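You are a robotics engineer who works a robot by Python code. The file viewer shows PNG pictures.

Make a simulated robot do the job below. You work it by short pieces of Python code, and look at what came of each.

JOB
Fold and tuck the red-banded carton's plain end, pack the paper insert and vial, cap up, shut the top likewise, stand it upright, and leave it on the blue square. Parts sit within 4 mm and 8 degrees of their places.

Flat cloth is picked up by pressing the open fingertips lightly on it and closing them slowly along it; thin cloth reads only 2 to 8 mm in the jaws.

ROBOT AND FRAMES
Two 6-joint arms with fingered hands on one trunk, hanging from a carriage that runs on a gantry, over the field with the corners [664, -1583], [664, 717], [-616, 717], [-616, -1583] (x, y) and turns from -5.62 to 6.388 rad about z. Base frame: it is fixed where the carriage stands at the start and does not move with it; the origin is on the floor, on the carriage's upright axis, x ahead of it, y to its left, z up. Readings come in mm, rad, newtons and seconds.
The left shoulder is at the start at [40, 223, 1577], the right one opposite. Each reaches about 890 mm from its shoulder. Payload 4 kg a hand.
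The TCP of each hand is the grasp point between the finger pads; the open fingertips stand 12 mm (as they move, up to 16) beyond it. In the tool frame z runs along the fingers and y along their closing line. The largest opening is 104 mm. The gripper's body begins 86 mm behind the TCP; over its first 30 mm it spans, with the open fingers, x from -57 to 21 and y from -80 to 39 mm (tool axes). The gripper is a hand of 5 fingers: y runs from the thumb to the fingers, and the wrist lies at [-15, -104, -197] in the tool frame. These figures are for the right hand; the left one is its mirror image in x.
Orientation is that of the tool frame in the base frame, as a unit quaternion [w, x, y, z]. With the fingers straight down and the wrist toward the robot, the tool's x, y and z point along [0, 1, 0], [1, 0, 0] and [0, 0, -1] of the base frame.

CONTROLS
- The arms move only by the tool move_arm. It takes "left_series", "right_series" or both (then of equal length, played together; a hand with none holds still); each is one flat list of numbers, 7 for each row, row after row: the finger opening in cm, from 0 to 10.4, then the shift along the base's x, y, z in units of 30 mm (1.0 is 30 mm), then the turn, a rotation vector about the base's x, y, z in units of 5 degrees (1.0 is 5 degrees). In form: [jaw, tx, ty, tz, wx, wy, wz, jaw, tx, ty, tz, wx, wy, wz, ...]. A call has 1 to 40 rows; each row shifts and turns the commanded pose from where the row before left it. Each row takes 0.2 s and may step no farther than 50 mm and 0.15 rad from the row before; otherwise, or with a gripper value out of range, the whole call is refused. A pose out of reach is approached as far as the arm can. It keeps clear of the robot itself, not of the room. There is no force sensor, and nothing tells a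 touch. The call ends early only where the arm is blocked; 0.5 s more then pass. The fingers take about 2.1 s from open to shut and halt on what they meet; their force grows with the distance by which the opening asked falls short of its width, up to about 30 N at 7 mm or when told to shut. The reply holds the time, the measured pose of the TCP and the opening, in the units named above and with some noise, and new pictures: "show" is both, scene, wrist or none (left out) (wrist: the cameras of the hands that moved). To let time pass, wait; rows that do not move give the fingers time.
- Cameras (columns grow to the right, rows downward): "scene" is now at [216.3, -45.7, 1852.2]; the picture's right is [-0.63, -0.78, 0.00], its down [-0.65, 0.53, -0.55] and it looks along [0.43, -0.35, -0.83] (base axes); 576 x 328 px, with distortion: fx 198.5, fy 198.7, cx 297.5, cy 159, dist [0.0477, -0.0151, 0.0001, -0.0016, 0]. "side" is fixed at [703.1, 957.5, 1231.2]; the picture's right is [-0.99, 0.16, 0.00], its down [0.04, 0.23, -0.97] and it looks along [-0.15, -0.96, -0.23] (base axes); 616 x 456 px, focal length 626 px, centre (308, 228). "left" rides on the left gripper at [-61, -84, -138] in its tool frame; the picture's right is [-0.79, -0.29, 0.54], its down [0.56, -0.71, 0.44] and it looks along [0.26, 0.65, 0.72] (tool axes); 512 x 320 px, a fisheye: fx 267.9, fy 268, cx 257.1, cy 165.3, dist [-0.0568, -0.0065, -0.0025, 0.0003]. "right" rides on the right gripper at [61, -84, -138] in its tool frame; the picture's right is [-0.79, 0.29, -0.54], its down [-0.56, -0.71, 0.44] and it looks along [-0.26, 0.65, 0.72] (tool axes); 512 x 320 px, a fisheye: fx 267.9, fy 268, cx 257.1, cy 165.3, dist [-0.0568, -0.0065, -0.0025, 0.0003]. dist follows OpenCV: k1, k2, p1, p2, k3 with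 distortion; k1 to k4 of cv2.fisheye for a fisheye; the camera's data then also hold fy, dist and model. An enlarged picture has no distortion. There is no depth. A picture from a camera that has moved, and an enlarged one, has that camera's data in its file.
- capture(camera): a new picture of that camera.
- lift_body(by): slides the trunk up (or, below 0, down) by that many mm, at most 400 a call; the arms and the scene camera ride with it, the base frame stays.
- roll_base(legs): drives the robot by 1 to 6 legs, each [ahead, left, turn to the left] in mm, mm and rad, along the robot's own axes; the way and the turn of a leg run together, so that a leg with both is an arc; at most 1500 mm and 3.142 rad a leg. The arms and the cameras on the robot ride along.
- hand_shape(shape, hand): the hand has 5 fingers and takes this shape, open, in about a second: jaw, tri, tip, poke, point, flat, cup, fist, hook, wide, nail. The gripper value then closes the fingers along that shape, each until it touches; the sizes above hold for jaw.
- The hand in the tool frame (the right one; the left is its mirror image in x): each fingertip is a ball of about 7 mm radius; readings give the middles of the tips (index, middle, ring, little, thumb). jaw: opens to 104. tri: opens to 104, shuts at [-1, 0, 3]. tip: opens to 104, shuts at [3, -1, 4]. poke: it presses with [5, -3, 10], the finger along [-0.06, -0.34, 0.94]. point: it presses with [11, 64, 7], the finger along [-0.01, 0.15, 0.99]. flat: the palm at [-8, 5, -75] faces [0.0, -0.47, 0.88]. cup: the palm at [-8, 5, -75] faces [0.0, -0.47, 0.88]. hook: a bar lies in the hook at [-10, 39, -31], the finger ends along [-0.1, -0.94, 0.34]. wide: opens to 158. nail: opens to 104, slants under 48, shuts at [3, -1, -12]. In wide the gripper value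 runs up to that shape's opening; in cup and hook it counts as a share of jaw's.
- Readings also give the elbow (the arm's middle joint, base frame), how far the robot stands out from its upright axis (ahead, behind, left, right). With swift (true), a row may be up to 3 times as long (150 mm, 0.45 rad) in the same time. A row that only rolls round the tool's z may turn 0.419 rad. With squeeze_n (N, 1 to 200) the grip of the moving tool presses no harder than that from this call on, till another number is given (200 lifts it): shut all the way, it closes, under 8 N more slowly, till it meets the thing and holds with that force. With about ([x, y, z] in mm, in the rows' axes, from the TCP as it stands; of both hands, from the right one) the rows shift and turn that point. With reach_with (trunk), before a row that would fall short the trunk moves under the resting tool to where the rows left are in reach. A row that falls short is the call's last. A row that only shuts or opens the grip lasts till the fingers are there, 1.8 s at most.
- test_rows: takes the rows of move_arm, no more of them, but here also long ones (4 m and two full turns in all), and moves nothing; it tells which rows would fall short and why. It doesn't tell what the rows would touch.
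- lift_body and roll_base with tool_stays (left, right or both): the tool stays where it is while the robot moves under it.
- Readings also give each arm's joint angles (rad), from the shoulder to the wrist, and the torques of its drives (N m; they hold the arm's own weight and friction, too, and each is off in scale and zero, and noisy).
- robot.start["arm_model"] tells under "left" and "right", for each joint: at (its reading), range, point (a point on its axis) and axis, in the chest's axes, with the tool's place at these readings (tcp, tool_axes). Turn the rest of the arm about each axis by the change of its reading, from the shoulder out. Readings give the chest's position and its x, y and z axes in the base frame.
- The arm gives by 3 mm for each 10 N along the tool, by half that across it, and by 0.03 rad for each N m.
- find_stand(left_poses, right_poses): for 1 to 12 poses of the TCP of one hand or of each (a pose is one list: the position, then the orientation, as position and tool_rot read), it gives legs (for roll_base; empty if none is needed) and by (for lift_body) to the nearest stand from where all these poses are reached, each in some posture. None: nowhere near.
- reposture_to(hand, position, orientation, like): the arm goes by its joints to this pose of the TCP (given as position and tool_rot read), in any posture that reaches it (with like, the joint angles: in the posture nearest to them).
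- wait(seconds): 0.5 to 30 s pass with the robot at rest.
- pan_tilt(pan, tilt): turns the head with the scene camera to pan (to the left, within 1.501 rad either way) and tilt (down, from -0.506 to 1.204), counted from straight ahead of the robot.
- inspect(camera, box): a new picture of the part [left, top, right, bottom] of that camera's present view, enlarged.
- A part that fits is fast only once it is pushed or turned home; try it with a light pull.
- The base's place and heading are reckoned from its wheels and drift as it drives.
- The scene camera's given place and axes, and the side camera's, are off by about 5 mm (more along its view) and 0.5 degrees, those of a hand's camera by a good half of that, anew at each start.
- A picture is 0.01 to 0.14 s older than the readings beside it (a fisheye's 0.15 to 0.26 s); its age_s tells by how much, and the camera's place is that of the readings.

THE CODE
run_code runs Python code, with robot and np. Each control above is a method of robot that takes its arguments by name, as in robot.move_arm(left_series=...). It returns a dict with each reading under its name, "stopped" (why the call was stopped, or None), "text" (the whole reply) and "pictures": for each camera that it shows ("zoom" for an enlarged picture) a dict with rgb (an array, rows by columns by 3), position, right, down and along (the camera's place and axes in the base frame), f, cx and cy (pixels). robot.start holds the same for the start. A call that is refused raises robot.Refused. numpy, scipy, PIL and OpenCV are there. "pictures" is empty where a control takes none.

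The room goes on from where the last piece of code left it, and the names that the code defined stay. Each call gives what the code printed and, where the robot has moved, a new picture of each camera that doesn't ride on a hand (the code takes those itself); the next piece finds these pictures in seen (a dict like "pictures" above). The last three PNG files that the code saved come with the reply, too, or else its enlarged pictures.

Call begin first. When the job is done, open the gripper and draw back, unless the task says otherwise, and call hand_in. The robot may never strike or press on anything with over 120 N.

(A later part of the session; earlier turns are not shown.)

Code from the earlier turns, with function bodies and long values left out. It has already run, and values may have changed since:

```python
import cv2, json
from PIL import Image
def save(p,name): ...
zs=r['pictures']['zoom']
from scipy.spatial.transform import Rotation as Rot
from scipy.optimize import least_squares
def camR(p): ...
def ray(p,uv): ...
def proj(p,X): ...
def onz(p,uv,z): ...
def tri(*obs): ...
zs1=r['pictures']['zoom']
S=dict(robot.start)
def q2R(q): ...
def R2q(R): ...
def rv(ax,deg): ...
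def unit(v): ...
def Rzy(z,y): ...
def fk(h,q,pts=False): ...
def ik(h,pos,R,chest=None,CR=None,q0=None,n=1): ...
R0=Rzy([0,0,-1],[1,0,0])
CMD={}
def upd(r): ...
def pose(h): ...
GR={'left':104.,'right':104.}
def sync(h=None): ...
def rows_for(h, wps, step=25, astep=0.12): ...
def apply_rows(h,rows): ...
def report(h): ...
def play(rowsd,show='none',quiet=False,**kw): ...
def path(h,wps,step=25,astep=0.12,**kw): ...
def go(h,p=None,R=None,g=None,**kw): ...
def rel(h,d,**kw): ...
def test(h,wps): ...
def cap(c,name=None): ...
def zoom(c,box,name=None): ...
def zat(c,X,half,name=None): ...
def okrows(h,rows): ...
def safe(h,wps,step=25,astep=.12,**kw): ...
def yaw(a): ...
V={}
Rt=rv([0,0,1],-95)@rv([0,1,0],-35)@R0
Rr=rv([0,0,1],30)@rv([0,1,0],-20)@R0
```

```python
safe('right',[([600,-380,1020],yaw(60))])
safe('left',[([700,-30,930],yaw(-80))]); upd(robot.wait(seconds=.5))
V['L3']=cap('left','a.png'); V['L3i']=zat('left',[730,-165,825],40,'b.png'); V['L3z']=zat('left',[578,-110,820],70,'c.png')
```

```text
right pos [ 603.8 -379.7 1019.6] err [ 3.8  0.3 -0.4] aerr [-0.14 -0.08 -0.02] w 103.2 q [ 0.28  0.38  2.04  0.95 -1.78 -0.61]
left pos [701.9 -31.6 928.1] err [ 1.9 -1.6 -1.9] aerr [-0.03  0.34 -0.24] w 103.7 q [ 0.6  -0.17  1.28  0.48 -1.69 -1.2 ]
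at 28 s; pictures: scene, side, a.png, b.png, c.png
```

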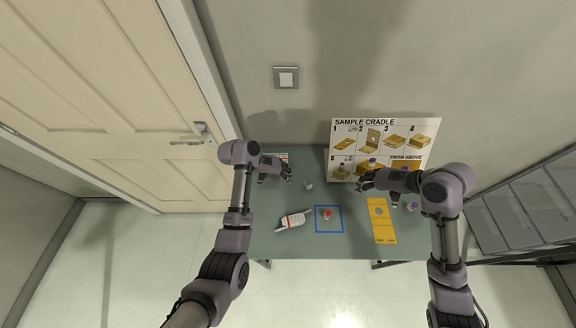

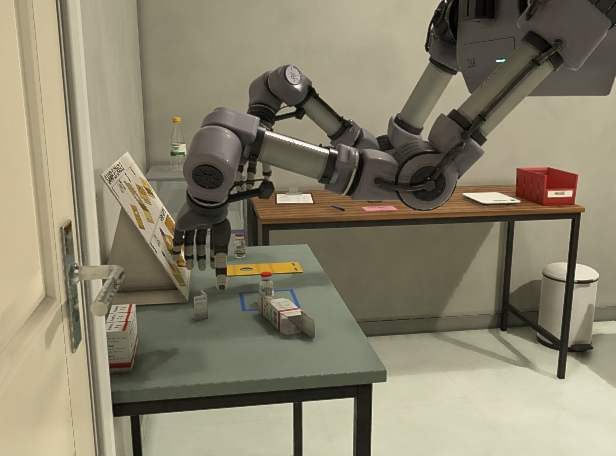

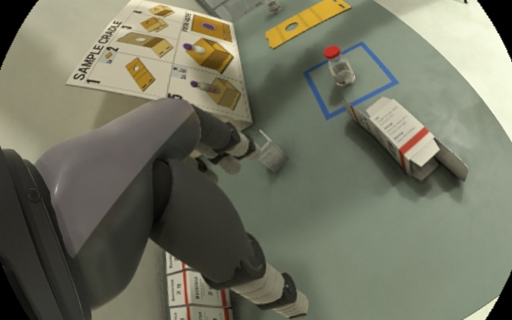

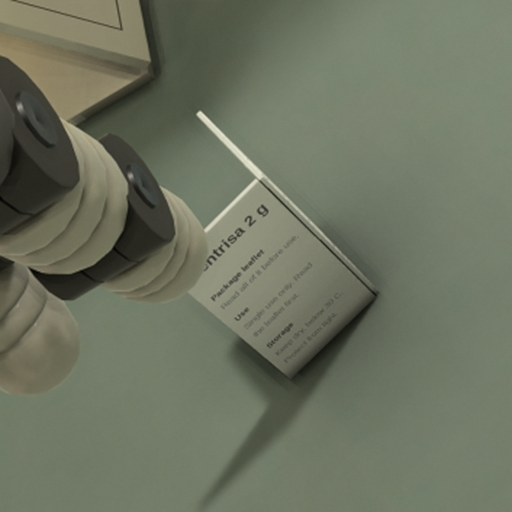

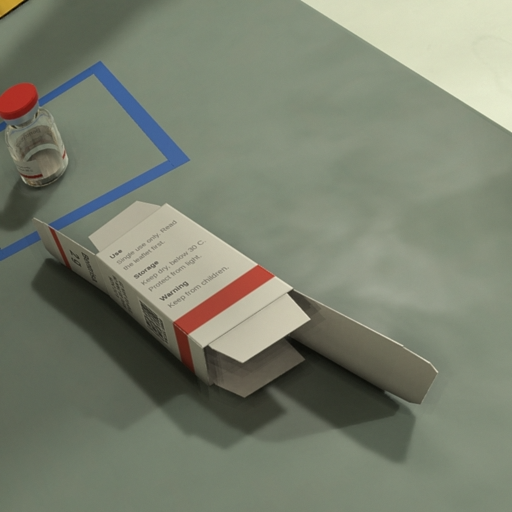

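```python
V['s1']=zs1; V['s2']=zs
OBS={'L1z':dict(B=(85,157),C=(312,61),P1=(178,303),P2=(275,250),P3=(217,125),P4=(136,173),d1=(206,326),d2=(275,289),e1=(246,364),e2=(311,331),t1=(197,114)),
'L2z':dict(B=(29,260),C=(263,98),D=(206,32),A=(28,162),P1=(134,241),P2=(240,152),d1=(171,246),d2=(250,178),e1=(246,338),e2=(322,273),Q1=(215,337),t1=(157,111)),
'R1z':dict(C=(126,411),B=(428,473),P2=(268,121),P1=(357,138),P4=(373,279),P3=(274,270),d2=(277,99),d1=(340,113),t1=(293,304),t2=(363,309),Q3=(247,312)),
'R1b':dict(C=(150,59),B=(412,114),D=(47,402)),
'L3z':dict(C=(190,160),D=(100,61),P1=(203,347),P2=(293,288),P3=(167,204),P4=(99,253),d1=(244,363),d2=(311,320),e1=(244,397),e2=(305,359),Q1=(208,385),t1=(137,201),t2=(89,235)),
's1':dict(A=(229,198),B=(240,271),C=(463,259),D=(432,188)),
's2':dict(P2=(404,214),P3=(312,133),d1=(309,255),d2=(406,242),e1=(306,384),e2=(406,368),Q1=(267,376))}
def corr(p,x):
    q=dict(p); C=camR(p); C2=Rot.from_rotvec(x[3:6]).as_matrix()@C
    q['position']=np.array(p['position'])+C.T@x[:3]; q['right'],q['down'],q['along']=C2; return q
def camof(k): return {'L':0,'R':1,'s':2}[k[0]]
names=sorted({n for o in OBS.values() for n in o}); names=[n for n in names if sum(n in o for o in OBS.values())>1]
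X0=np.array([tri(*[(V[k],o[n]) for k,o in OBS.items() if n in o])[0] for n in names])
def res(x):
    c=x[:18].reshape(3,6); X=x[18:].reshape(-1,3); out=[]
    for k,o in OBS.items():
        p=corr(V[k],c[camof(k)]); ns=[n for n in o if n in names]
        out.append((proj(p,X[[names.index(n) for n in ns]])-np.array([o[n] for n in ns])).ravel()/2.0)
    sg=np.array([[2]*3+[.004]*3,[2]*3+[.004]*3,[4]*3+[.007]*3]); out.append((c/sg).ravel())
    z=X[[names.index(n) for n in 'ABCD'],2]; out.append((z-z.mean())/.1)
    return np.concatenate(out)
s=least_squares(res,np.r_[np.zeros(18),X0.ravel()],loss='soft_l1')
CC=s.x[:18].reshape(3,6); PT=dict(zip(names,s.x[18:].reshape(-1,3)))
print(CC[:,:3],np.degrees(CC[:,3:])); print(np.sqrt(np.mean(s.fun**2))*2)
for n,x0 in zip(names,X0): print(n,PT[n],x0)
for a,b in [('P1','P2'),('P2','P3'),('P3','P4'),('P4','P1'),('P1','Q1'),('A','B'),('B','C'),('d1','d2')]: print(a,b,np.linalg.norm(PT[a]-PT[b]),PT[b]-PT[a])
```

```text
[[-0.36  0.69 -1.87]
 [-1.26 -0.35  2.08]
 [-2.18  0.37 -1.82]] [[-0.03  0.   -0.14]
 [-0.06  0.07  0.04]
 [-0.05 -0.07  0.02]]
1.8530301009257524
A [ 647.37 -307.87  796.17] [ 646.7  -308.4   795.75]
B [ 648.75 -193.82  796.18] [ 648.87 -194.62  796.34]
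C [ 532.37 -193.36  796.17] [ 532.61 -194.1   796.16]
D [ 532.15 -310.46  796.16] [ 532.29 -312.22  794.87]
P1 [586.09 -68.66 835.42] [586.14 -69.34 836.03]
P2 [549.34 -77.61 835.11] [549.31 -78.15 835.34]
P3 [ 564.37 -143.32  834.39] [ 564.55 -143.75  834.21]
P4 [ 600.64 -134.78  835.38] [ 600.98 -135.24  835.62]
Q1 [585.73 -69.64 797.13] [585.31 -71.24 796.44]
d1 [577.11 -57.12 833.78] [577.   -57.77 834.01]
d2 [551.16 -63.37 833.6 ] [551.13 -63.94 833.9 ]
e1 [577.31 -57.63 799.39] [576.97 -58.95 798.94]
e2 [551.16 -63.58 799.47] [550.83 -65.03 799.01]
t1 [ 572.75 -154.45  833.17] [ 571.59 -155.13  832.53]
t2 [ 599.24 -148.56  834.05] [ 599.91 -149.1   834.55]
P1 P2 37.82871966209639 [-36.75  -8.95  -0.31]
P2 P3 67.40731151542415 [ 15.04 -65.71  -0.72]
P3 P4 37.269402807155416 [36.27  8.54  0.99]
P4 P1 67.70374228830934 [-14.55  66.12   0.04]
P1 Q1 38.30120942821014 [ -0.36  -0.98 -38.29]
A B 114.05933144145749 [  1.38 114.05   0.01]
B C 116.37223442737884 [-116.37    0.45   -0.01]
d1 d2 26.697240593730154 [-25.96  -6.24  -0.17]
at 28 s; pictures: none, as the robot has not moved
```

```python
CI={'left':0,'right':1,'side':2}
def cv(k): return corr(V[k],CC[camof(k)])
def T(**o): return tri(*[(cv(k),uv) for k,uv in o.items()])
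print('cap',T(R1b=(335,179),L2z=(45,49),L3z=(18,99),s1=(331,126)))
print('ins corner top',T(L3i=(262,178),s1=(107,208)))
print('ins corner bot',T(L3i=(377,293),s1=(108,299)))
print('ins w1 top',T(L3i=(199,113),s1=(86,194)))
print('ins w2 bot',T(L3i=(293,378),s1=(62,309)))
print('lid crease up',T(L2z=(323,175),L3z=(403,343),s2=(478,264)))
print('tuck tip up',T(L2z=(359,195),L3z=(438,370),s2=(500,294)))
print('tuck tip low',T(L2z=(425,288),L3z=(420,403),s2=(500,400),R1z=(228,80)))
p=cv('s1'); d=np.linalg.norm(np.array([596,-244,820])-p['position']); print('vial dia',(360-305)*d/p['f'],'cap',(353-310)*d/p['f'])
zoom('side',[242,262,292,305],'a.png')
zoom('side',[175,285,225,325],'b.png')
zat('left',[555,-50,820],40,'c.png');
```

```text
cap (array([ 595.3 , -244.55,  854.6 ]), array([0.51, 1.2 , 0.26, 0.77]))
ins corner top (array([ 714.67, -163.5 ,  844.84]), array([1.29, 1.29]))
ins corner bot (array([ 715.41, -163.95,  796.97]), array([0.7, 0.7]))
ins w1 top (array([ 724.8 , -187.67,  844.42]), array([1.19, 1.19]))
ins w2 bot (array([ 737.85, -153.22,  797.5 ]), array([0.95, 0.95]))
lid crease up (array([536.15, -42.65, 834.36]), array([0.49, 0.6 , 0.27]))
tuck tip up (array([532.79, -31.53, 830.9 ]), array([0.28, 0.36, 0.11]))
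tuck tip low (array([532.78, -32.67, 801.55]), array([0.68, 1.11, 1.05, 1.04]))
vial dia 29.48370040345213 cap 23.050893042698934
at 28 s; pictures: a.png, b.png, c.png
```

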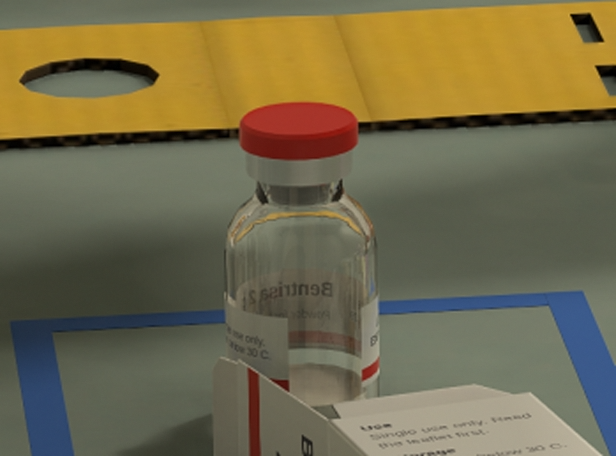

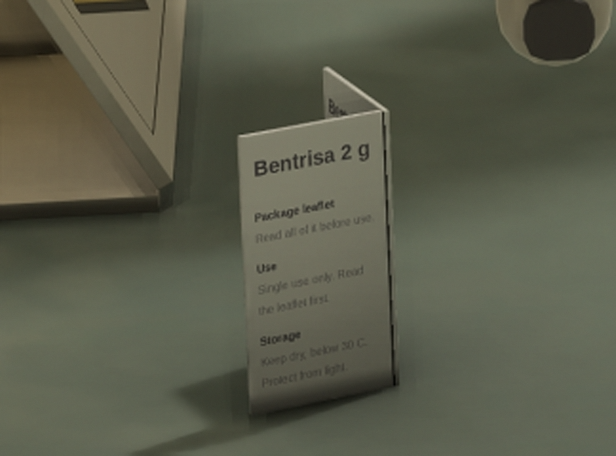

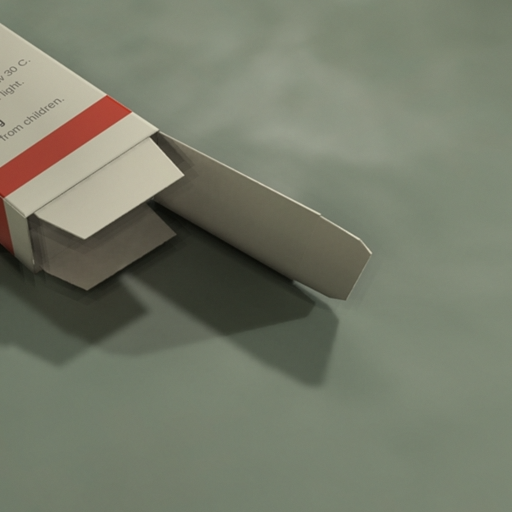

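```python
safe('left',[([660,60,1000],yaw(-60)),([620,200,1000],yaw(9))])
ims=[]
def shp(h,s):
    r=upd(robot.hand_shape(shape=s,hand=h)); GR[h]=min(104,S[h+'_gripper_width']) if s!='wide' else S[h+'_gripper_width']; return r
def grip(h,g,**kw): return play({h:[[g/10,0,0,0,0,0,0]]},quiet=True,**kw)
for s_,gs in [('tip',[104,40,0]),('tri',[38]),('poke',[None]),('point',[None])]:
    shp('left',s_)
    for g in gs:
        if g is not None: grip('left',g); upd(robot.wait(seconds=.5))
        print(s_,g,S['left_gripper_width'],S['left_fingertips'])
        z=zat('side',[605,200,1050],95); ims.append(z['rgb'])
Image.fromarray(np.vstack([np.hstack(ims[:3]),np.hstack(ims[3:])])).save('a.png')
```

```text
left pos [622.  200.1 999.8] err [ 2.   0.1 -0.2] aerr [-0.38 -0.27 -0.08] w 103.7 q [ 0.16  0.14  2.06  0.04 -1.58  0.19]
tip 104 99.1 [[-10.5, 57.3, 2.8], [9.6, -3.5, -46.4], [25.4, -7.3, -54.6], [42.0, -8.5, -61.8], [-0.8, -60.4, 2.9]]
tip 40 40.3 [[-8.0, 26.9, 3.6], [9.6, -3.5, -46.4], [25.4, -7.3, -54.6], [41.6, -10.1, -62.3], [-0.4, -28.5, 2.4]]
tip 0 0.1 [[-4.2, -14.7, -4.0], [10.1, -2.4, -50.9], [25.5, -7.3, -58.6], [41.2, -9.7, -65.5], [5.0, 8.6, -4.1]]
tri 38 39.6 [[-8.1, 25.9, 3.6], [9.8, 25.8, 3.7], [26.5, -7.4, -55.0], [41.7, -9.5, -61.5], [-0.4, -27.3, 3.1]]
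poke None 0.1 [[-5.9, -5.3, 1.6], [9.9, -3.6, -44.6], [26.5, -7.9, -49.9], [42.2, -9.0, -56.2], [-15.1, 1.7, -34.7]]
point None 0.1 [[-11.6, 66.1, -1.8], [9.8, -7.0, -54.8], [26.3, -9.9, -58.4], [42.4, -11.3, -60.7], [-18.9, 33.2, -28.3]]
at 45 s; pictures: scene, side, a.png
```

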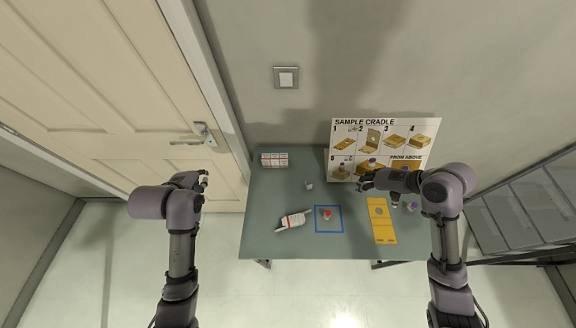

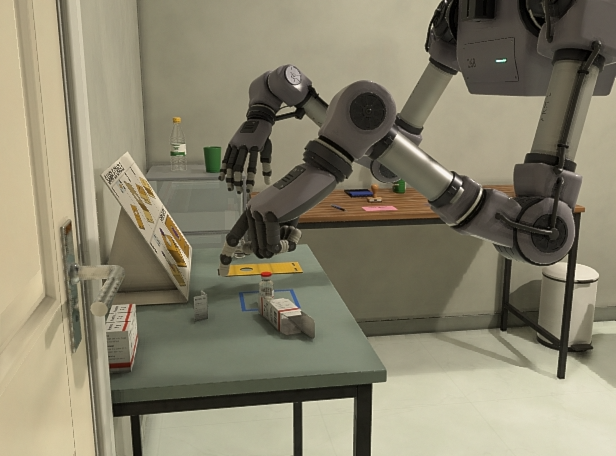

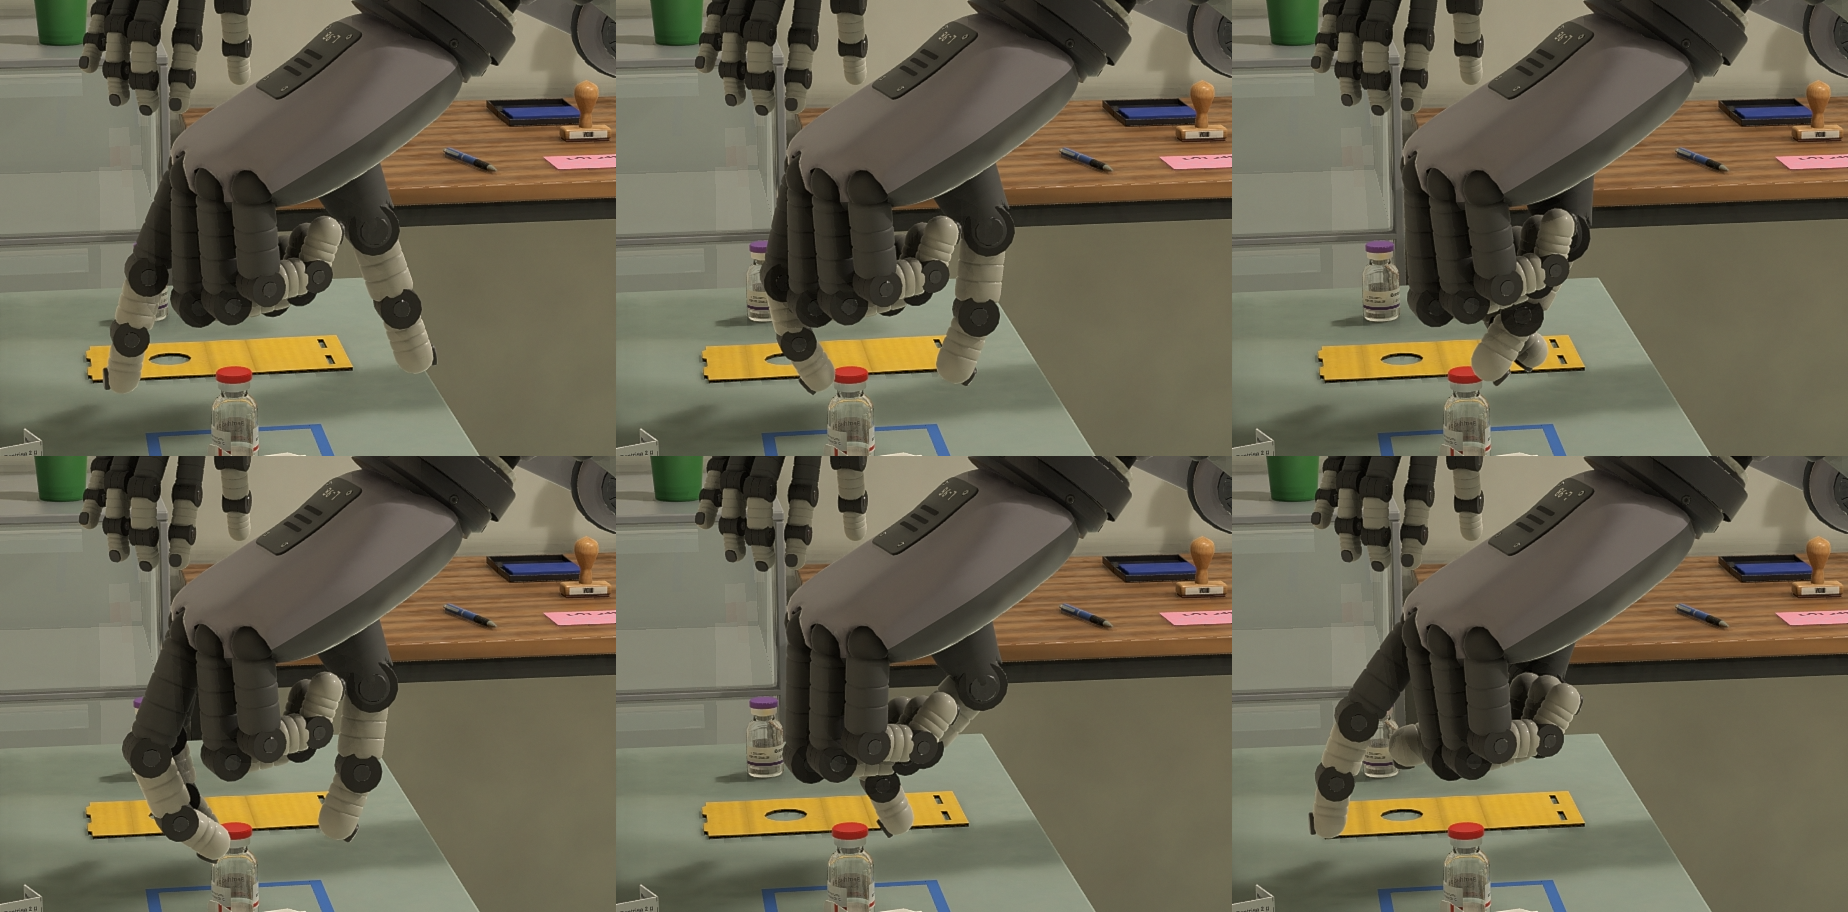

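```python
safe('left',[([560,200,1050],None)])
r=upd(robot.roll_base(legs=[[0,150,0]],tool_stays='right')); sync(); print(S['chest position'],S['chest axes'])
shp('right','tri'); grip('right',70)
Cc=np.mean([PT[k] for k in('P1','P2','P3','P4')],axis=0); Cc[2]=815.7
a_=unit((PT['P1']+PT['P2']-PT['P3']-PT['P4'])*[1,1,0]); ang=np.degrees(np.arctan2(-a_[0],a_[1])); print(Cc,ang)
Rg=yaw(ang); Pg=Cc-a_*4.2+[0,0,3.5]
safe('right',[([575,-250,1000],yaw(30)),(Pg+[0,0,70],Rg)]); upd(robot.wait(seconds=.5))
def CP(c,p): return corr(p,CC[CI[c]]) if c in CI else p
DD,WW,HH,LL,TT=37.6,38.8,67.6,37.0,12.0
def carton_lines(al=98,be=3,d1=6,d2=6,far=True):
    # frame: origin centre of rim at the working end; u (hinge->catch), v, w (out of the end)
    L=[];h=DD/2;k=WW/2
    for w in (0,-HH): L.append([(-h,-k,w),(h,-k,w),(h,k,w),(-h,k,w),(-h,-k,w)])
    for u in(-h,h):
        for v in(-k,k): L.append([(u,v,0),(u,v,-HH)])
    if al is not None:
        a=np.radians(al);b=np.radians(al-be)
        c=np.array([-h+LL*np.cos(a),0,LL*np.sin(a)]);t=np.array([np.cos(b),0,np.sin(b)]);ev=np.array([0,1.,0])
        L.append([(-h,-k,0),c-k*ev,c+k*ev,(-h,k,0)])
        L.append([c-(k-1.2)*ev,c-(k-1.2)*ev+t*8,c-(k-4.7)*ev+t*TT,c+(k-4.7)*ev+t*TT,c+(k-1.2)*ev+t*8,c+(k-1.2)*ev])
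    for sgn,d in((-1,d1),(1,d2)):
        if d is None: continue
        e=np.array([0,-sgn*np.sin(np.radians(d)),np.cos(np.radians(d))])*13.3
        L.append([np.array([-h+1.5,sgn*k,0]),np.array([-h+4,sgn*k,0])+e,np.array([h-6.5,sgn*k,0])+e,np.array([h-2,sgn*k,0])])
    return [np.array(l,float) for l in L]
def overlay(p,lines,O=np.zeros(3),R=np.eye(3),pts=(),sc=2,col=(0,255,255)):
    im=cv2.resize(p['rgb'],None,fx=sc,fy=sc,interpolation=cv2.INTER_CUBIC).copy()
    for l in lines:
        uv=(proj(p,l@R.T+O)+.5)*sc-.5
        cv2.polylines(im,[np.round(uv*16).astype(np.int32)],False,col,1,cv2.LINE_AA,4)
    for X,rad in pts:
        uv=(proj(p,X)[0]+.5)*sc-.5; rr=rad*p['f']/((np.array(X)-p['position'])@np.array(p['along']))*sc
        cv2.circle(im,tuple(np.round(uv*16).astype(int)),int(rr*16),(255,255,0),1,cv2.LINE_AA,4)
    return im
def tips(h):
    p,R=pose(h); return np.array(S[h+'_fingertips'])@R.T+p
def sv(im,name): Image.fromarray(im).save(name)
u_=np.cross([0,0,-1.],a_); Rc=np.c_[u_,np.cross(a_,u_),a_]; Oc=Cc+a_*HH/2; print(Rc)
z=CP('right',zat('right',Cc+[0,0,25],75)); V['R4z']=z
sv(overlay(z,carton_lines(),Oc,Rc,[(t,7) for t in tips('right')[[0,1,4]]]),'a.png')
z=CP('side',zat('side',Cc+[0,0,35],55))
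sv(overlay(z,carton_lines(),Oc,Rc,[(t,7) for t in tips('right')[[0,1,4]]]),'b.png')
```

```text
left pos [ 559.7  199.7 1048.3] err [-0.3 -0.3 -1.7] aerr [-0.   -0.   -0.24] w 95.8 q [ 0.08  0.23  2.35  0.1  -1.79  0.26]
[125.8, 33.6, 1357.7] [[1.0, 0.0018, 0.0], [-0.0018, 1.0, 0.0002], [0.0, -0.0002, 1.0]]
[ 575.11 -106.09  815.7 ] 12.648617823595204
right hand would fall short: row 12, 13, 14 (row 12: the arm would meet the robot's body; short by 18.0 mm and 0.035 rad; the last pose is in reach with the trunk moved by 200.0 mm; with reach_with the robot looks for a place from which the rows are in reach)
Traceback (most recent call last):
  File "code18", line 8, in <module>
    safe('right',[([575,-250,1000],yaw(30)),(Pg+[0,0,70],Rg)]); upd(robot.wait(seconds=.5))
    ~~~~^^^^^^^^^^^^^^^^^^^^^^^^^^^^^^^^^^^^^^^^^^^^^^^^^^^^^^
  File "code10", line 5, in safe
    if not t.startswith('every'): print(t); raise RuntimeError('unreachable')
                                            ^^^^^^^^^^^^^^^^^^^^^^^^^^^^^^^^^
RuntimeError: unreachable
at 52 s; pictures: scene, side
```

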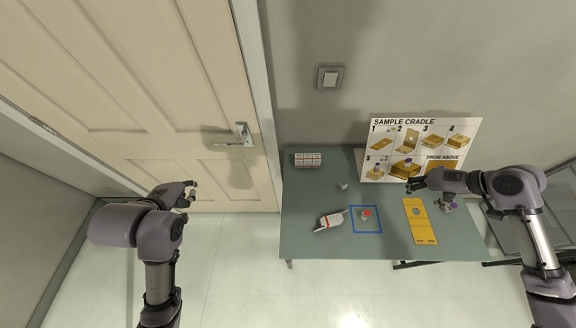

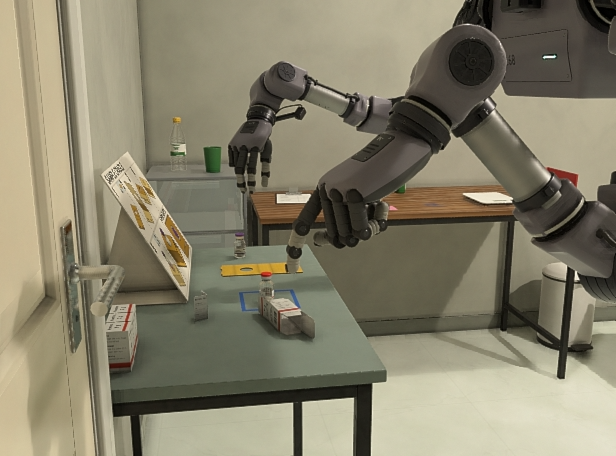

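```python
print(GR,S['left_fingertips'],S['left_shape'])
print(ik('right',Pg+[0,0,70],Rg), ik('right',Pg+[0,0,70],Rg,chest=[60,70,1357]))
r=upd(robot.roll_base(legs=[[-60,40,0]],tool_stays='right')); sync(); print(S['chest position'],S['chest axes'])
safe('right',[([575,-250,1000],yaw(30)),(Pg+[0,0,70],Rg)]); upd(robot.wait(seconds=.5))
def CP(c,p): return corr(p,CC[CI[c]]) if c in CI else p
DD,WW,HH,LL,TT=37.6,38.8,67.6,37.0,12.0
def carton_lines(al=98,be=3,d1=6,d2=6,far=True):
    # frame: origin centre of rim at the working end; u (hinge->catch), v, w (out of the end)
    L=[];h=DD/2;k=WW/2
    for w in (0,-HH): L.append([(-h,-k,w),(h,-k,w),(h,k,w),(-h,k,w),(-h,-k,w)])
    for u in(-h,h):
        for v in(-k,k): L.append([(u,v,0),(u,v,-HH)])
    if al is not None:
        a=np.radians(al);b=np.radians(al-be)
        c=np.array([-h+LL*np.cos(a),0,LL*np.sin(a)]);t=np.array([np.cos(b),0,np.sin(b)]);ev=np.array([0,1.,0])
        L.append([(-h,-k,0),c-k*ev,c+k*ev,(-h,k,0)])
        L.append([c-(k-1.2)*ev,c-(k-1.2)*ev+t*8,c-(k-4.7)*ev+t*TT,c+(k-4.7)*ev+t*TT,c+(k-1.2)*ev+t*8,c+(k-1.2)*ev])
    for sgn,d in((-1,d1),(1,d2)):
        if d is None: continue
        e=np.array([0,-sgn*np.sin(np.radians(d)),np.cos(np.radians(d))])*13.3
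        L.append([np.array([-h+1.5,sgn*k,0]),np.array([-h+4,sgn*k,0])+e,np.array([h-6.5,sgn*k,0])+e,np.array([h-2,sgn*k,0])])
    return [np.array(l,float) for l in L]
def overlay(p,lines,O=np.zeros(3),R=np.eye(3),pts=(),sc=2,col=(0,255,255)):
    im=cv2.resize(p['rgb'],None,fx=sc,fy=sc,interpolation=cv2.INTER_CUBIC).copy()
    for l in lines:
        uv=(proj(p,l@R.T+O)+.5)*sc-.5
        cv2.polylines(im,[np.round(uv*16).astype(np.int32)],False,col,1,cv2.LINE_AA,4)
    for X,rad in pts:
        uv=(proj(p,X)[0]+.5)*sc-.5; rr=rad*p['f']/((np.array(X)-p['position'])@np.array(p['along']))*sc
        cv2.circle(im,tuple(int(x) for x in np.round(uv*16)),int(rr*16),(255,255,0),1,cv2.LINE_AA,4)
    return im
def tips(h):
    p,R=pose(h); return np.array(S[h+'_fingertips'])@R.T+p
def sv(im,name): Image.fromarray(im).save(name)
u_=np.cross([0,0,-1.],a_); Rc=np.c_[u_,np.cross(a_,u_),a_]; Oc=Cc+a_*HH/2; print(Rc)
z=CP('right',zat('right',Cc+[0,0,25],75)); V['R4z']=z
sv(overlay(z,carton_lines(),Oc,Rc,[(t,7) for t in tips('right')[[0,1,4]]]),'a.png')
z=CP('side',zat('side',Cc+[0,0,35],55))
sv(overlay(z,carton_lines(),Oc,Rc,[(t,7) for t in tips('right')[[0,1,4]]]),'b.png')
```

```text
{'left': 0.1, 'right': 70.0} [[-11.5, 62.6, -1.3], [10.0, -7.2, -56.9], [25.7, -9.8, -62.8], [42.1, -11.4, -67.4], [-17.6, 29.9, -27.1]] point
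(array([-0.05, -0.4 ,  0.  ,  1.94, -0.19, -1.25, -0.37]), np.float64(3.653694952349409e-10), np.float64(0.0001601701648314413)) (array([ 0.13, -0.21,  0.  ,  1.76, -0.06, -1.26, -0.26]), np.float64(3.988756668086538e-14), np.float64(0.1891618576493081))
[65.4, 72.5, 1357.9] [[1.0, 0.0018, 0.0003], [-0.0018, 1.0, -0.0002], [-0.0003, 0.0002, 1.0]]
right hand would fall short: row 14 (row 14: the arm would meet the robot's body; short by 6.0 mm and 0.017 rad; another posture of the arm reaches the last pose; with reach_with the robot looks for a place from which the rows are in reach)
Traceback (most recent call last):
  File "code19", line 5, in <module>
    safe('right',[([575,-250,1000],yaw(30)),(Pg+[0,0,70],Rg)]); upd(robot.wait(seconds=.5))
    ~~~~^^^^^^^^^^^^^^^^^^^^^^^^^^^^^^^^^^^^^^^^^^^^^^^^^^^^^^
  File "code10", line 5, in safe
    if not t.startswith('every'): print(t); raise RuntimeError('unreachable')
                                            ^^^^^^^^^^^^^^^^^^^^^^^^^^^^^^^^^
RuntimeError: unreachable
at 55 s; pictures: scene, side
```

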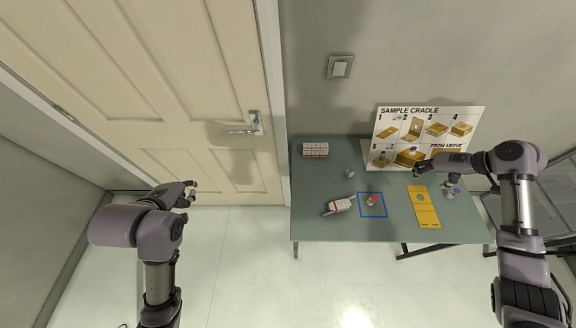

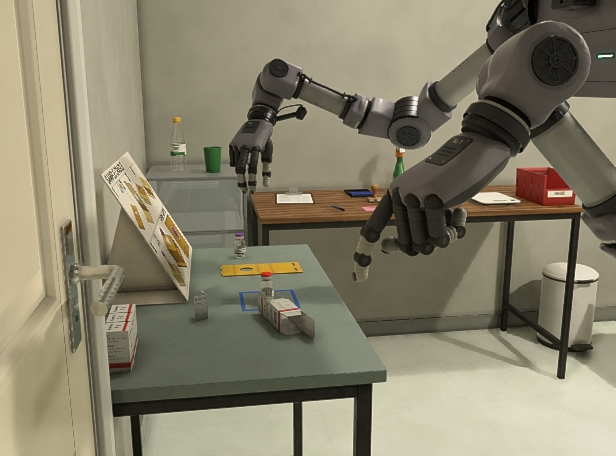

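```python
def CP(c,p): return corr(p,CC[CI[c]]) if c in CI else p
DD,WW,HH,LL,TT=37.6,38.8,67.6,37.0,12.0
def carton_lines(al=98,be=3,d1=6,d2=6,far=True):
    L=[];h=DD/2;k=WW/2
    for w in (0,-HH): L.append([(-h,-k,w),(h,-k,w),(h,k,w),(-h,k,w),(-h,-k,w)])
    for u in(-h,h):
        for v in(-k,k): L.append([(u,v,0),(u,v,-HH)])
    if al is not None:
        a=np.radians(al);b=np.radians(al-be)
        c=np.array([-h+LL*np.cos(a),0,LL*np.sin(a)]);t=np.array([np.cos(b),0,np.sin(b)]);ev=np.array([0,1.,0])
        L.append([(-h,-k,0),c-k*ev,c+k*ev,(-h,k,0)])
        L.append([c-(k-1.2)*ev,c-(k-1.2)*ev+t*8,c-(k-4.7)*ev+t*TT,c+(k-4.7)*ev+t*TT,c+(k-1.2)*ev+t*8,c+(k-1.2)*ev])
    for sgn,d in((-1,d1),(1,d2)):
        if d is None: continue
        e=np.array([0,-sgn*np.sin(np.radians(d)),np.cos(np.radians(d))])*13.3
        L.append([np.array([-h+1.5,sgn*k,0]),np.array([-h+4,sgn*k,0])+e,np.array([h-6.5,sgn*k,0])+e,np.array([h-2,sgn*k,0])])
    return [np.array(l,float) for l in L]
def overlay(p,lines,O=np.zeros(3),R=np.eye(3),pts=(),sc=2,col=(0,255,255)):
    im=cv2.resize(p['rgb'],None,fx=sc,fy=sc,interpolation=cv2.INTER_CUBIC).copy()
    for l in lines:
        uv=(proj(p,l@R.T+O)+.5)*sc-.5
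        cv2.polylines(im,[np.round(uv*16).astype(np.int32)],False,col,1,cv2.LINE_AA,4)
    for X,rad in pts:
        uv=(proj(p,X)[0]+.5)*sc-.5; rr=rad*p['f']/((np.array(X)-p['position'])@np.array(p['along']))*sc
        cv2.circle(im,tuple(int(x) for x in np.round(uv*16)),int(rr*16),(255,255,0),1,cv2.LINE_AA,4)
    return im
def tips(h):
    p,R=pose(h); return np.array(S[h+'_fingertips'])@R.T+p
def sv(im,name): Image.fromarray(im).save(name)
u_=np.cross([0,0,-1.],a_); Rc=np.c_[u_,np.cross(a_,u_),a_]; Oc=Cc+a_*HH/2; print(Rc)
r=upd(robot.roll_base(legs=[[0,50,0]],tool_stays='right')); sync(); print(S['chest position'],S['chest axes'])
safe('right',[([575,-250,1000],yaw(30)),(Pg+[0,0,70],Rg)]); upd(robot.wait(seconds=.5))
z=CP('right',zat('right',Cc+[0,0,25],75)); V['R4z']=z
sv(overlay(z,carton_lines(),Oc,Rc,[(t,7) for t in tips('right')[[0,1,4]]]),'a.png')
z=CP('side',zat('side',Cc+[0,0,35],55))
sv(overlay(z,carton_lines(),Oc,Rc,[(t,7) for t in tips('right')[[0,1,4]]]),'b.png')
```

```text
[[ 0.98  0.   -0.22]
 [ 0.22  0.    0.98]
 [ 0.   -1.    0.  ]]
[63.7, 121.5, 1357.8] [[1.0, 0.0017, 0.0], [-0.0017, 1.0, -0.0004], [0.0, 0.0004, 1.0]]
right pos [ 574.7 -109.   889.3] err [-1.33  1.19  0.1 ] aerr [0.2  0.43 0.1 ] w 72.4 q [ 0.12 -0.04  1.8   0.1  -1.29 -0.23]
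at 60 s; pictures: scene, side, a.png, b.png
```

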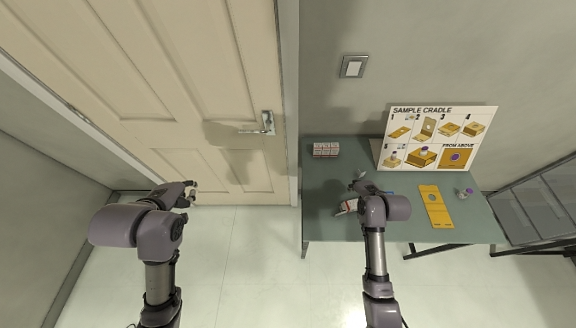

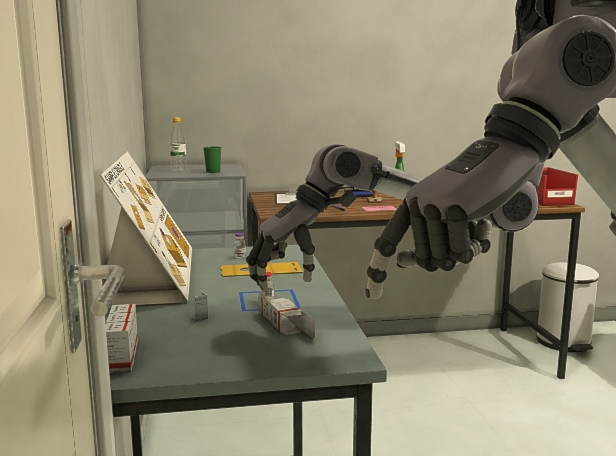

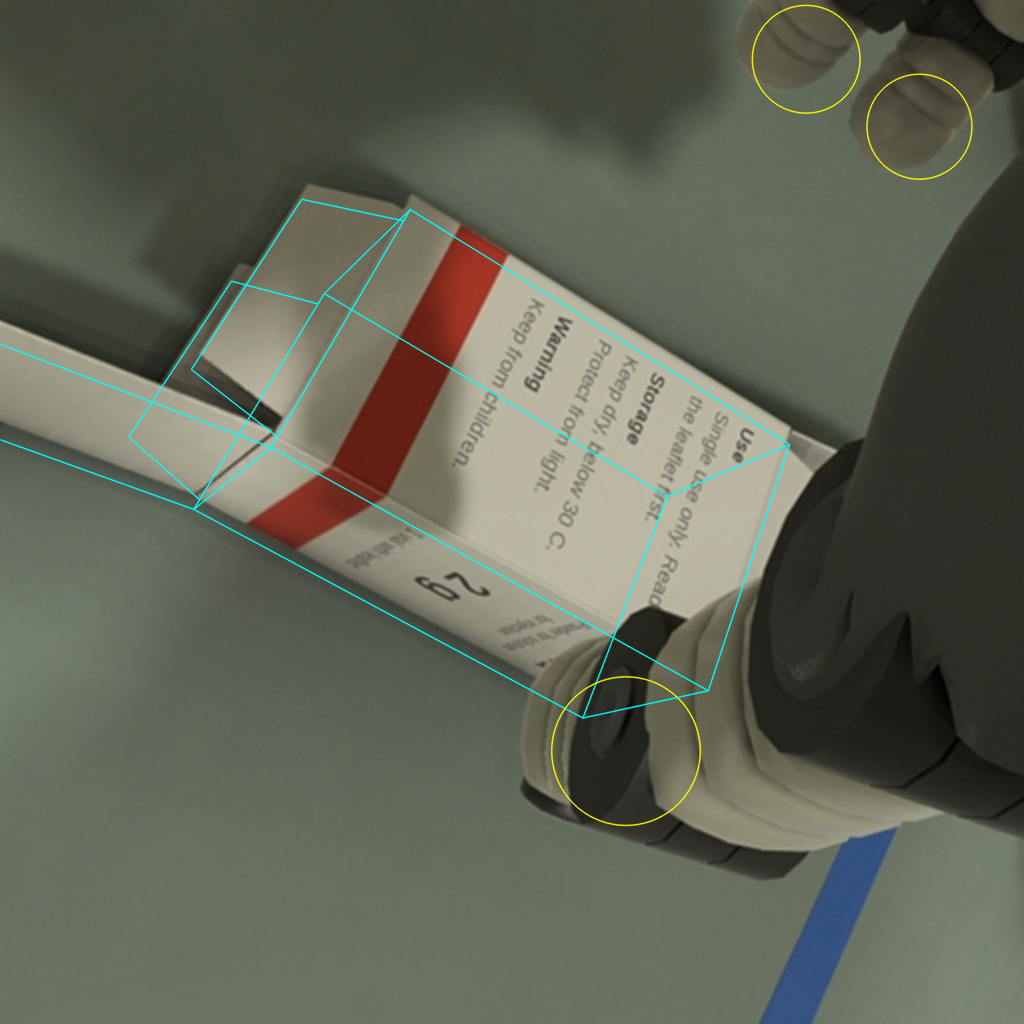

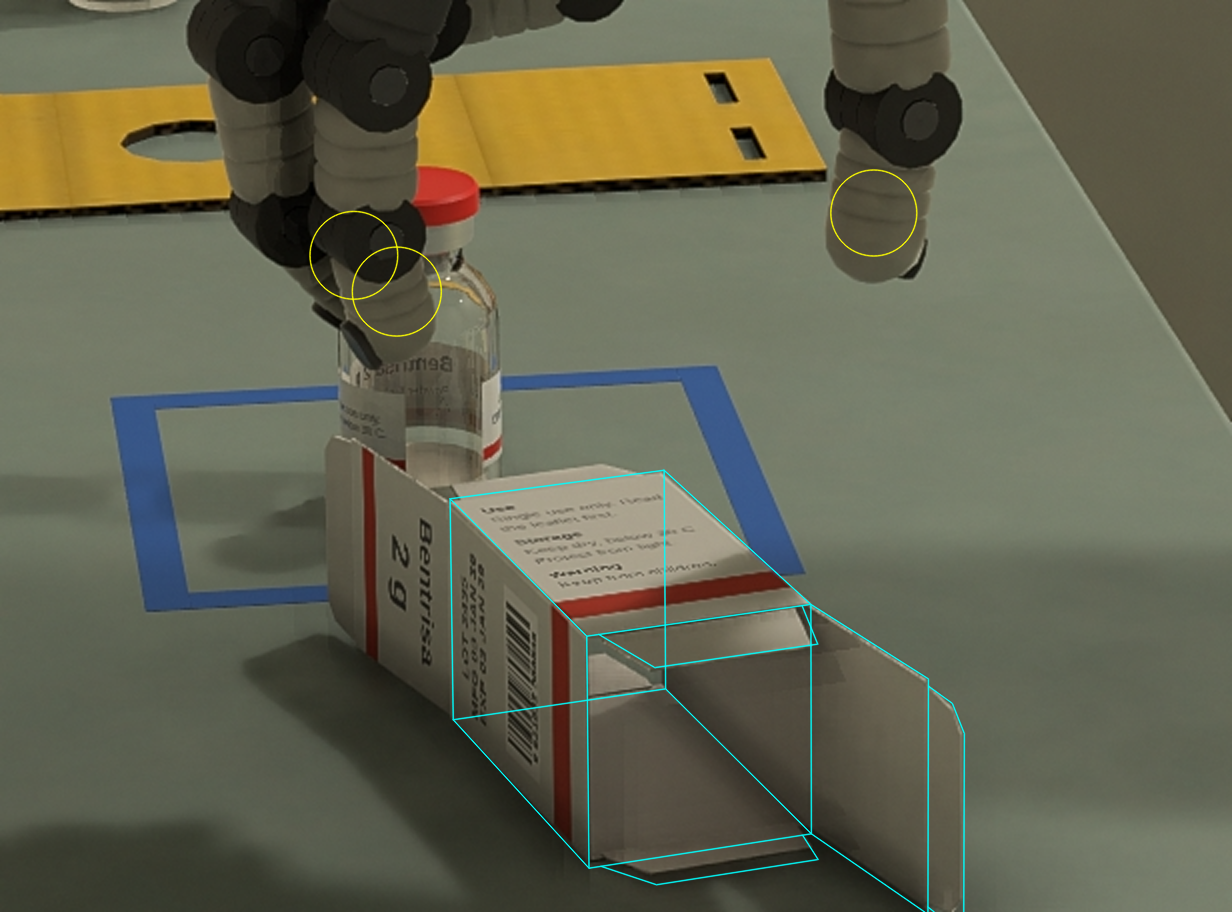

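```python
# raw views again (uncorrected) for the bundle
V['R4']=zat('right',Cc+[0,0,25],75); V['s4']=zat('side',Cc+[0,0,35],55); TR4=tips('right')
shp('left','tip'); grip('left',40); upd(robot.wait(seconds=.5)); TL5=tips('left')
V['L5']=zat('left',TL5[[0,4]].mean(0),70)
sv(overlay(CP('left',V['L5']),[],pts=[(t,7) for t in TL5[[0,4]]]),'a.png')
V['s5']=zat('side',TL5[[0,4]].mean(0),60)
sv(overlay(CP('side',V['s5']),[],pts=[(t,7) for t in TL5[[0,4]]]),'b.png')
```

```text
at 64 s; pictures: scene, side, a.png, b.png
```

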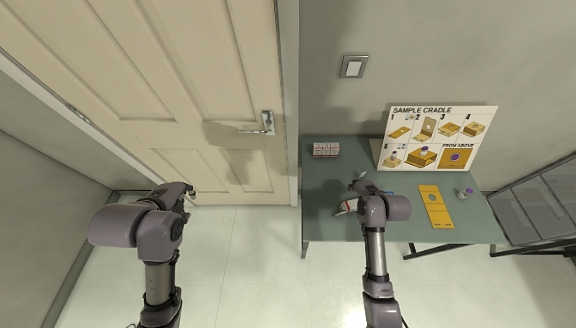

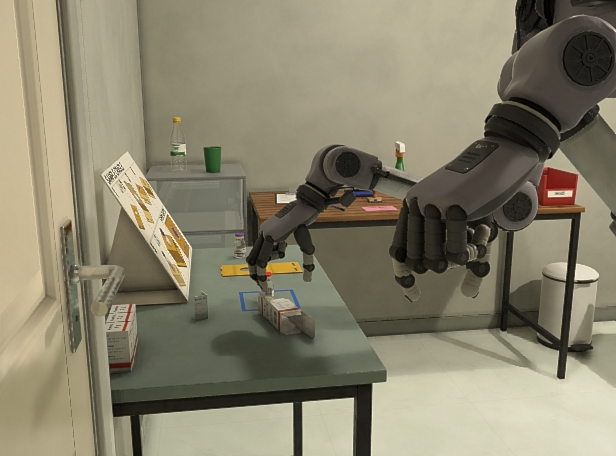

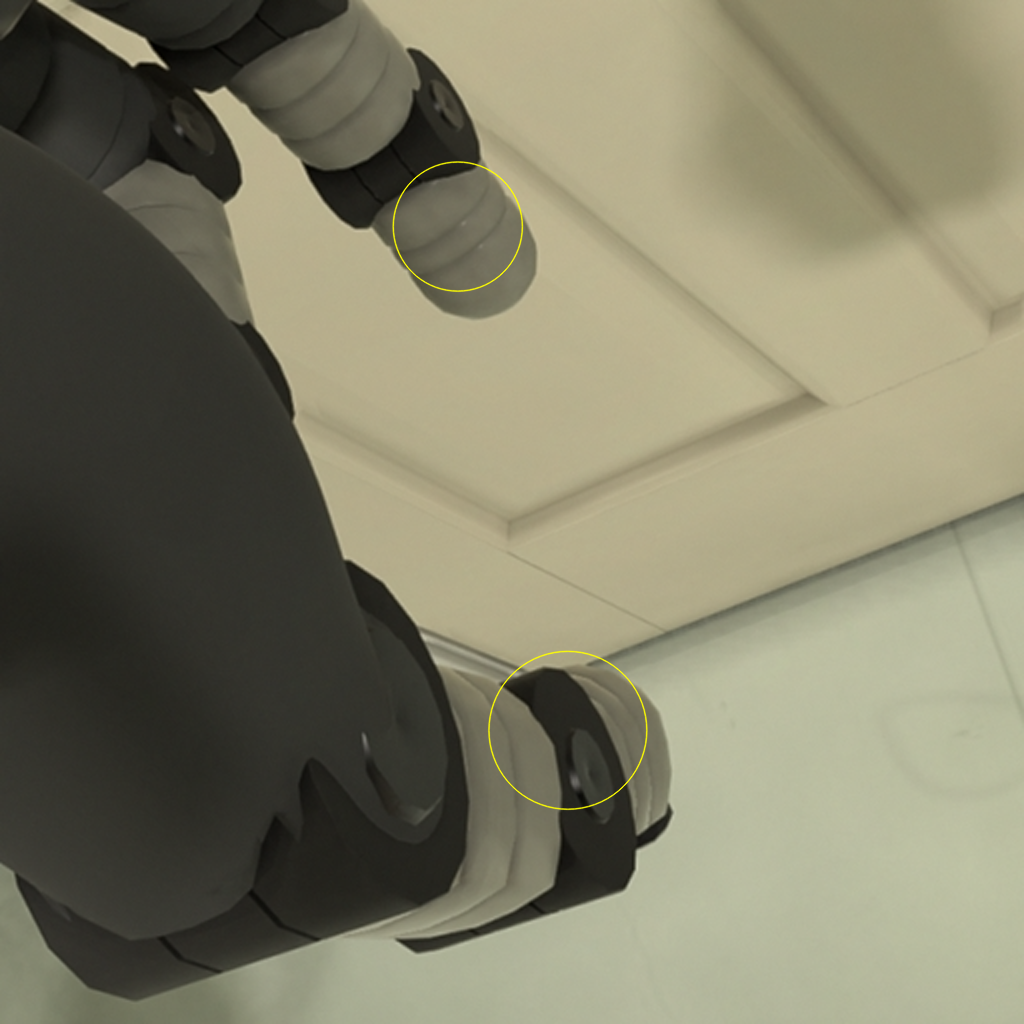

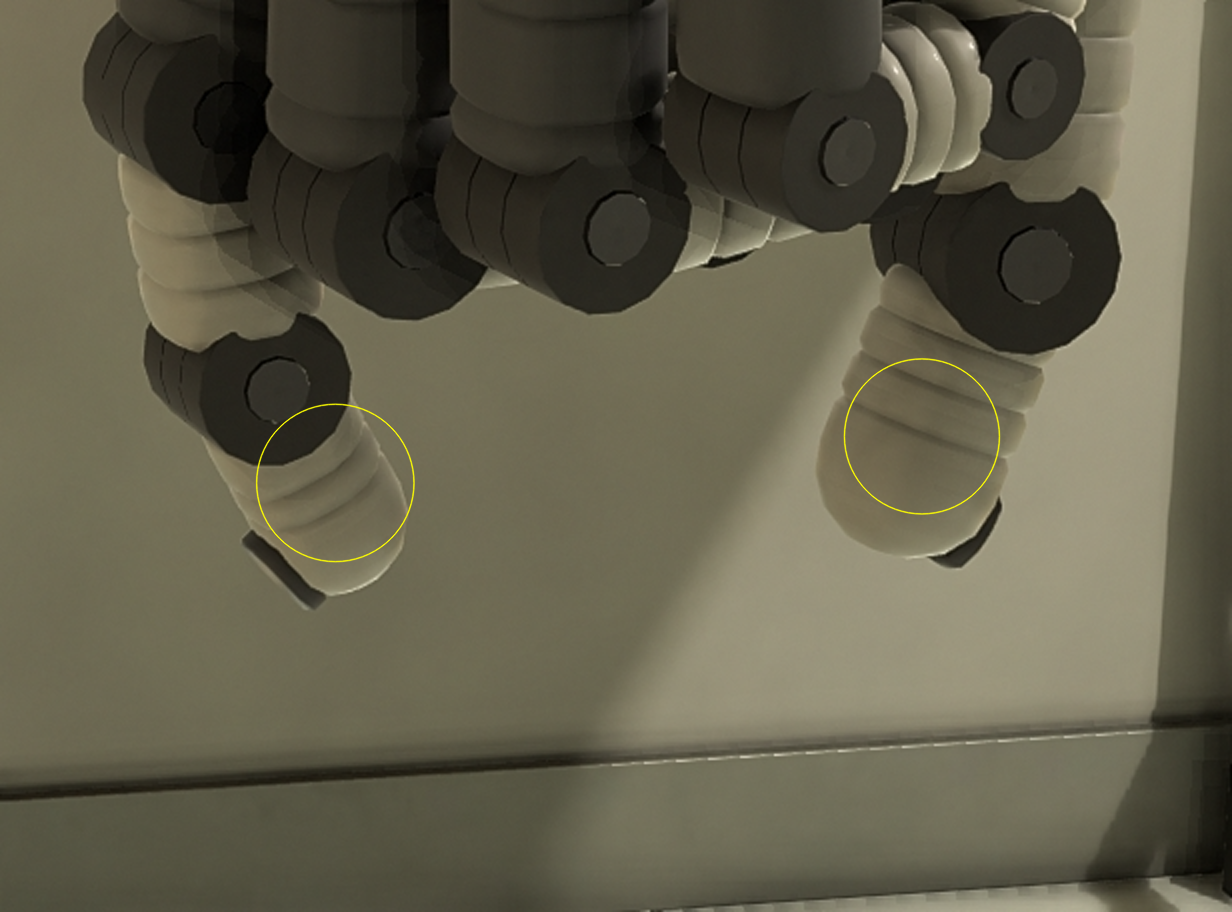

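```python
def uncorr(p,x):
    q=dict(p); C=Rot.from_rotvec(-x[3:6]).as_matrix()@camR(p); q['position']=np.array(p['position'])-C.T@x[:3]; q['right'],q['down'],q['along']=C; return q
V['R4r']=uncorr(V['R4z'],CC[1])
h2=lambda u,v:((u+.5)/2-.5,(v+.5)/2-.5)
OBS['R4r']=dict(P1=h2(413,193),P2=h2(275,431),P4=h2(791,427),d1=h2(309,183),d2=h2(199,354))
KN=[('R4r',TR4[0],h2(789,38)),('R4r',TR4[1],h2(903,116)),('s4',TR4[0],h2(392,317)),('s4',TR4[4],h2(874,233)),('L5',TL5[0],h2(476,258)),('L5',TL5[4],h2(581,757)),('s5',TL5[0],h2(332,521)),('s5',TL5[4],h2(908,466))]
ST={'L1z':0,'R4r':1}
def res(x):
    c=x[:18].reshape(3,6); so=x[18:22].reshape(2,2); X=x[22:].reshape(-1,3); out=[]
    for k,o in OBS.items():
        p=corr(V[k],c[camof(k)]); ns=[n for n in o if n in names]
        off=np.r_[so[ST[k]],0] if k in ST else np.zeros(3)
        out.append((proj(p,X[[names.index(n) for n in ns]]+off)-np.array([o[n] for n in ns])).ravel()/2.0)
    for k,P,uv in KN:
        p=corr(V[k],c[camof(k)]); off=np.r_[so[1],0] if k[0]=='s' else 0
        out.append((proj(p,P-off)[0]-uv)/2.0)
    sg=np.array([[2]*3+[.004]*3,[2]*3+[.004]*3,[4]*3+[.007]*3]); out.append((c/sg).ravel()); out.append(so.ravel()/2)
    z=X[[names.index(n) for n in 'ABCD'],2]; out.append((z-z.mean())/.1)
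    return np.concatenate(out)
s=least_squares(res,np.r_[np.zeros(22),X0.ravel()],loss='soft_l1')
CCold=CC.copy(); CC=s.x[:18].reshape(3,6); SO=s.x[18:22].reshape(2,2); PT=dict(zip(names,s.x[22:].reshape(-1,3)))
print(CC[:,:3],np.degrees(CC[:,3:]),SO); print(np.sqrt(np.mean(s.fun**2))*2); print(s.fun[-42:-26]*2)
for n in names: print(n,PT[n])
for a,b in [('P1','P2'),('P2','P3'),('P3','P4'),('P4','P1'),('P1','Q1'),('A','B'),('B','C'),('d1','d2')]: print(a,b,np.linalg.norm(PT[a]-PT[b]),PT[b]-PT[a])
```

```text
[[-1.71 -2.2  -2.92]
 [ 1.07  1.31 -1.1 ]
 [-3.49 -3.76 -5.11]] [[-0.06  0.19 -0.05]
 [-0.11  0.19  0.05]
 [-0.04 -0.13 -0.07]] [[ 1.18  0.01]
 [-0.28  1.53]]
1.8243643416149906
[ 1.    4.51 -0.05 -1.12  2.36 -2.59 -1.27 -0.47 -0.49 -2.48  2.68  1.26 -1.7  -2.26  1.05  1.41]
A [ 647.97 -311.06  799.14]
B [ 649.07 -196.67  799.15]
C [ 532.47 -196.38  799.14]
D [ 532.47 -313.49  799.14]
P1 [586.18 -71.33 837.98]
P2 [549.26 -80.14 837.81]
P3 [ 564.41 -146.27  837.09]
P4 [ 600.91 -137.39  838.17]
Q1 [585.89 -72.35 799.53]
d1 [577.18 -60.   836.29]
d2 [550.95 -66.3  836.01]
e1 [577.37 -60.46 801.65]
e2 [551.04 -66.54 801.69]
t1 [ 572.87 -157.42  835.86]
t2 [ 599.47 -151.45  836.72]
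P1 P2 37.956245806677266 [-36.92  -8.81  -0.16]
P2 P3 67.84327271540477 [ 15.14 -66.13  -0.72]
P3 P4 37.58294816532825 [36.5   8.88  1.08]
P4 P1 67.67439271707659 [-14.73  66.05  -0.19]
P1 Q1 38.459162113370716 [ -0.29  -1.01 -38.44]
A B 114.3973187501373 [  1.09 114.39   0.  ]
B C 116.59291613853966 [-116.59    0.29   -0.01]
d1 d2 26.980161989793107 [-26.23  -6.31  -0.29]
at 64 s; pictures: none, as the robot has not moved
```

```python
ZT=799.4
Cc=np.mean([PT[k] for k in('P1','P2','P3','P4')],axis=0)+np.r_[SO[1],0]; Cc[2]=818.6
Oc=Cc+a_*HH/2; Pg=Cc-a_*4.2+[0,0,3.5]
def settle(h,p=None,R=None,n=2,tol=.5):
    # closed-loop trim in free air
    p=CMD[h][0].copy() if p is None else np.array(p,float); R=CMD[h][1].copy() if R is None else R
    for i in range(n):
        P=[];Q=[]
        for k in range(2):
            upd(robot.wait(seconds=.5)); a,b=pose(h); P.append(a); Q.append(Rot.from_matrix(R@b.T).as_rotvec())
        e=p-np.mean(P,0); ea=np.mean(Q,0)
        if np.linalg.norm(e)<tol and np.linalg.norm(ea)<.005: break
        go(h,CMD[h][0]+e,Rot.from_rotvec(ea).as_matrix()@CMD[h][1],quiet=True)
    CMD[h]=[p,R]; upd(robot.wait(seconds=.5)); report(h)
grip('right',58)
safe('right',[(Pg+[0,0,25],Rg)],step=15); settle('right')
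safe('right',[(Pg,Rg)],step=8); settle('right')
def look(c,X,half,name,lines=None,O=None,R=None,tp=(),sc=1.5):
    z=CP(c,zat(c,X,half)); sv(overlay(z,lines or [],np.zeros(3) if O is None else O,np.eye(3) if R is None else R,tp,sc),name); return z
look('right',Cc,85,'a.png',carton_lines(),Oc,Rc); look('side',Cc+[0,0,15],45,'b.png',carton_lines(),Oc,Rc);
```

```text
right pos [ 574.  -110.8  848.6] err [-1.83  0.55  1.5 ] aerr [0.2  0.43 0.1 ] w 58.5 q [ 0.09 -0.04  1.7   0.11 -1.16 -0.24]
right pos [ 575.3 -112.2  849.1] err [-0.53 -0.85  2.  ] aerr [-0.23 -0.11 -0.31] w 58.5 q [ 0.09 -0.04  1.69  0.1  -1.15 -0.24]
right pos [ 574.9 -112.3  823.3] err [-0.93 -0.95  1.2 ] aerr [-0.3  -0.2  -0.31] w 58.5 q [ 0.08 -0.04  1.62  0.1  -1.07 -0.24]
right pos [ 575.6 -111.   822. ] err [-0.23  0.35 -0.1 ] aerr [0.05 0.25 0.1 ] w 58.5 q [ 0.09 -0.03  1.61  0.12 -1.08 -0.25]
at 74 s; pictures: scene, side, a.png, b.png
```

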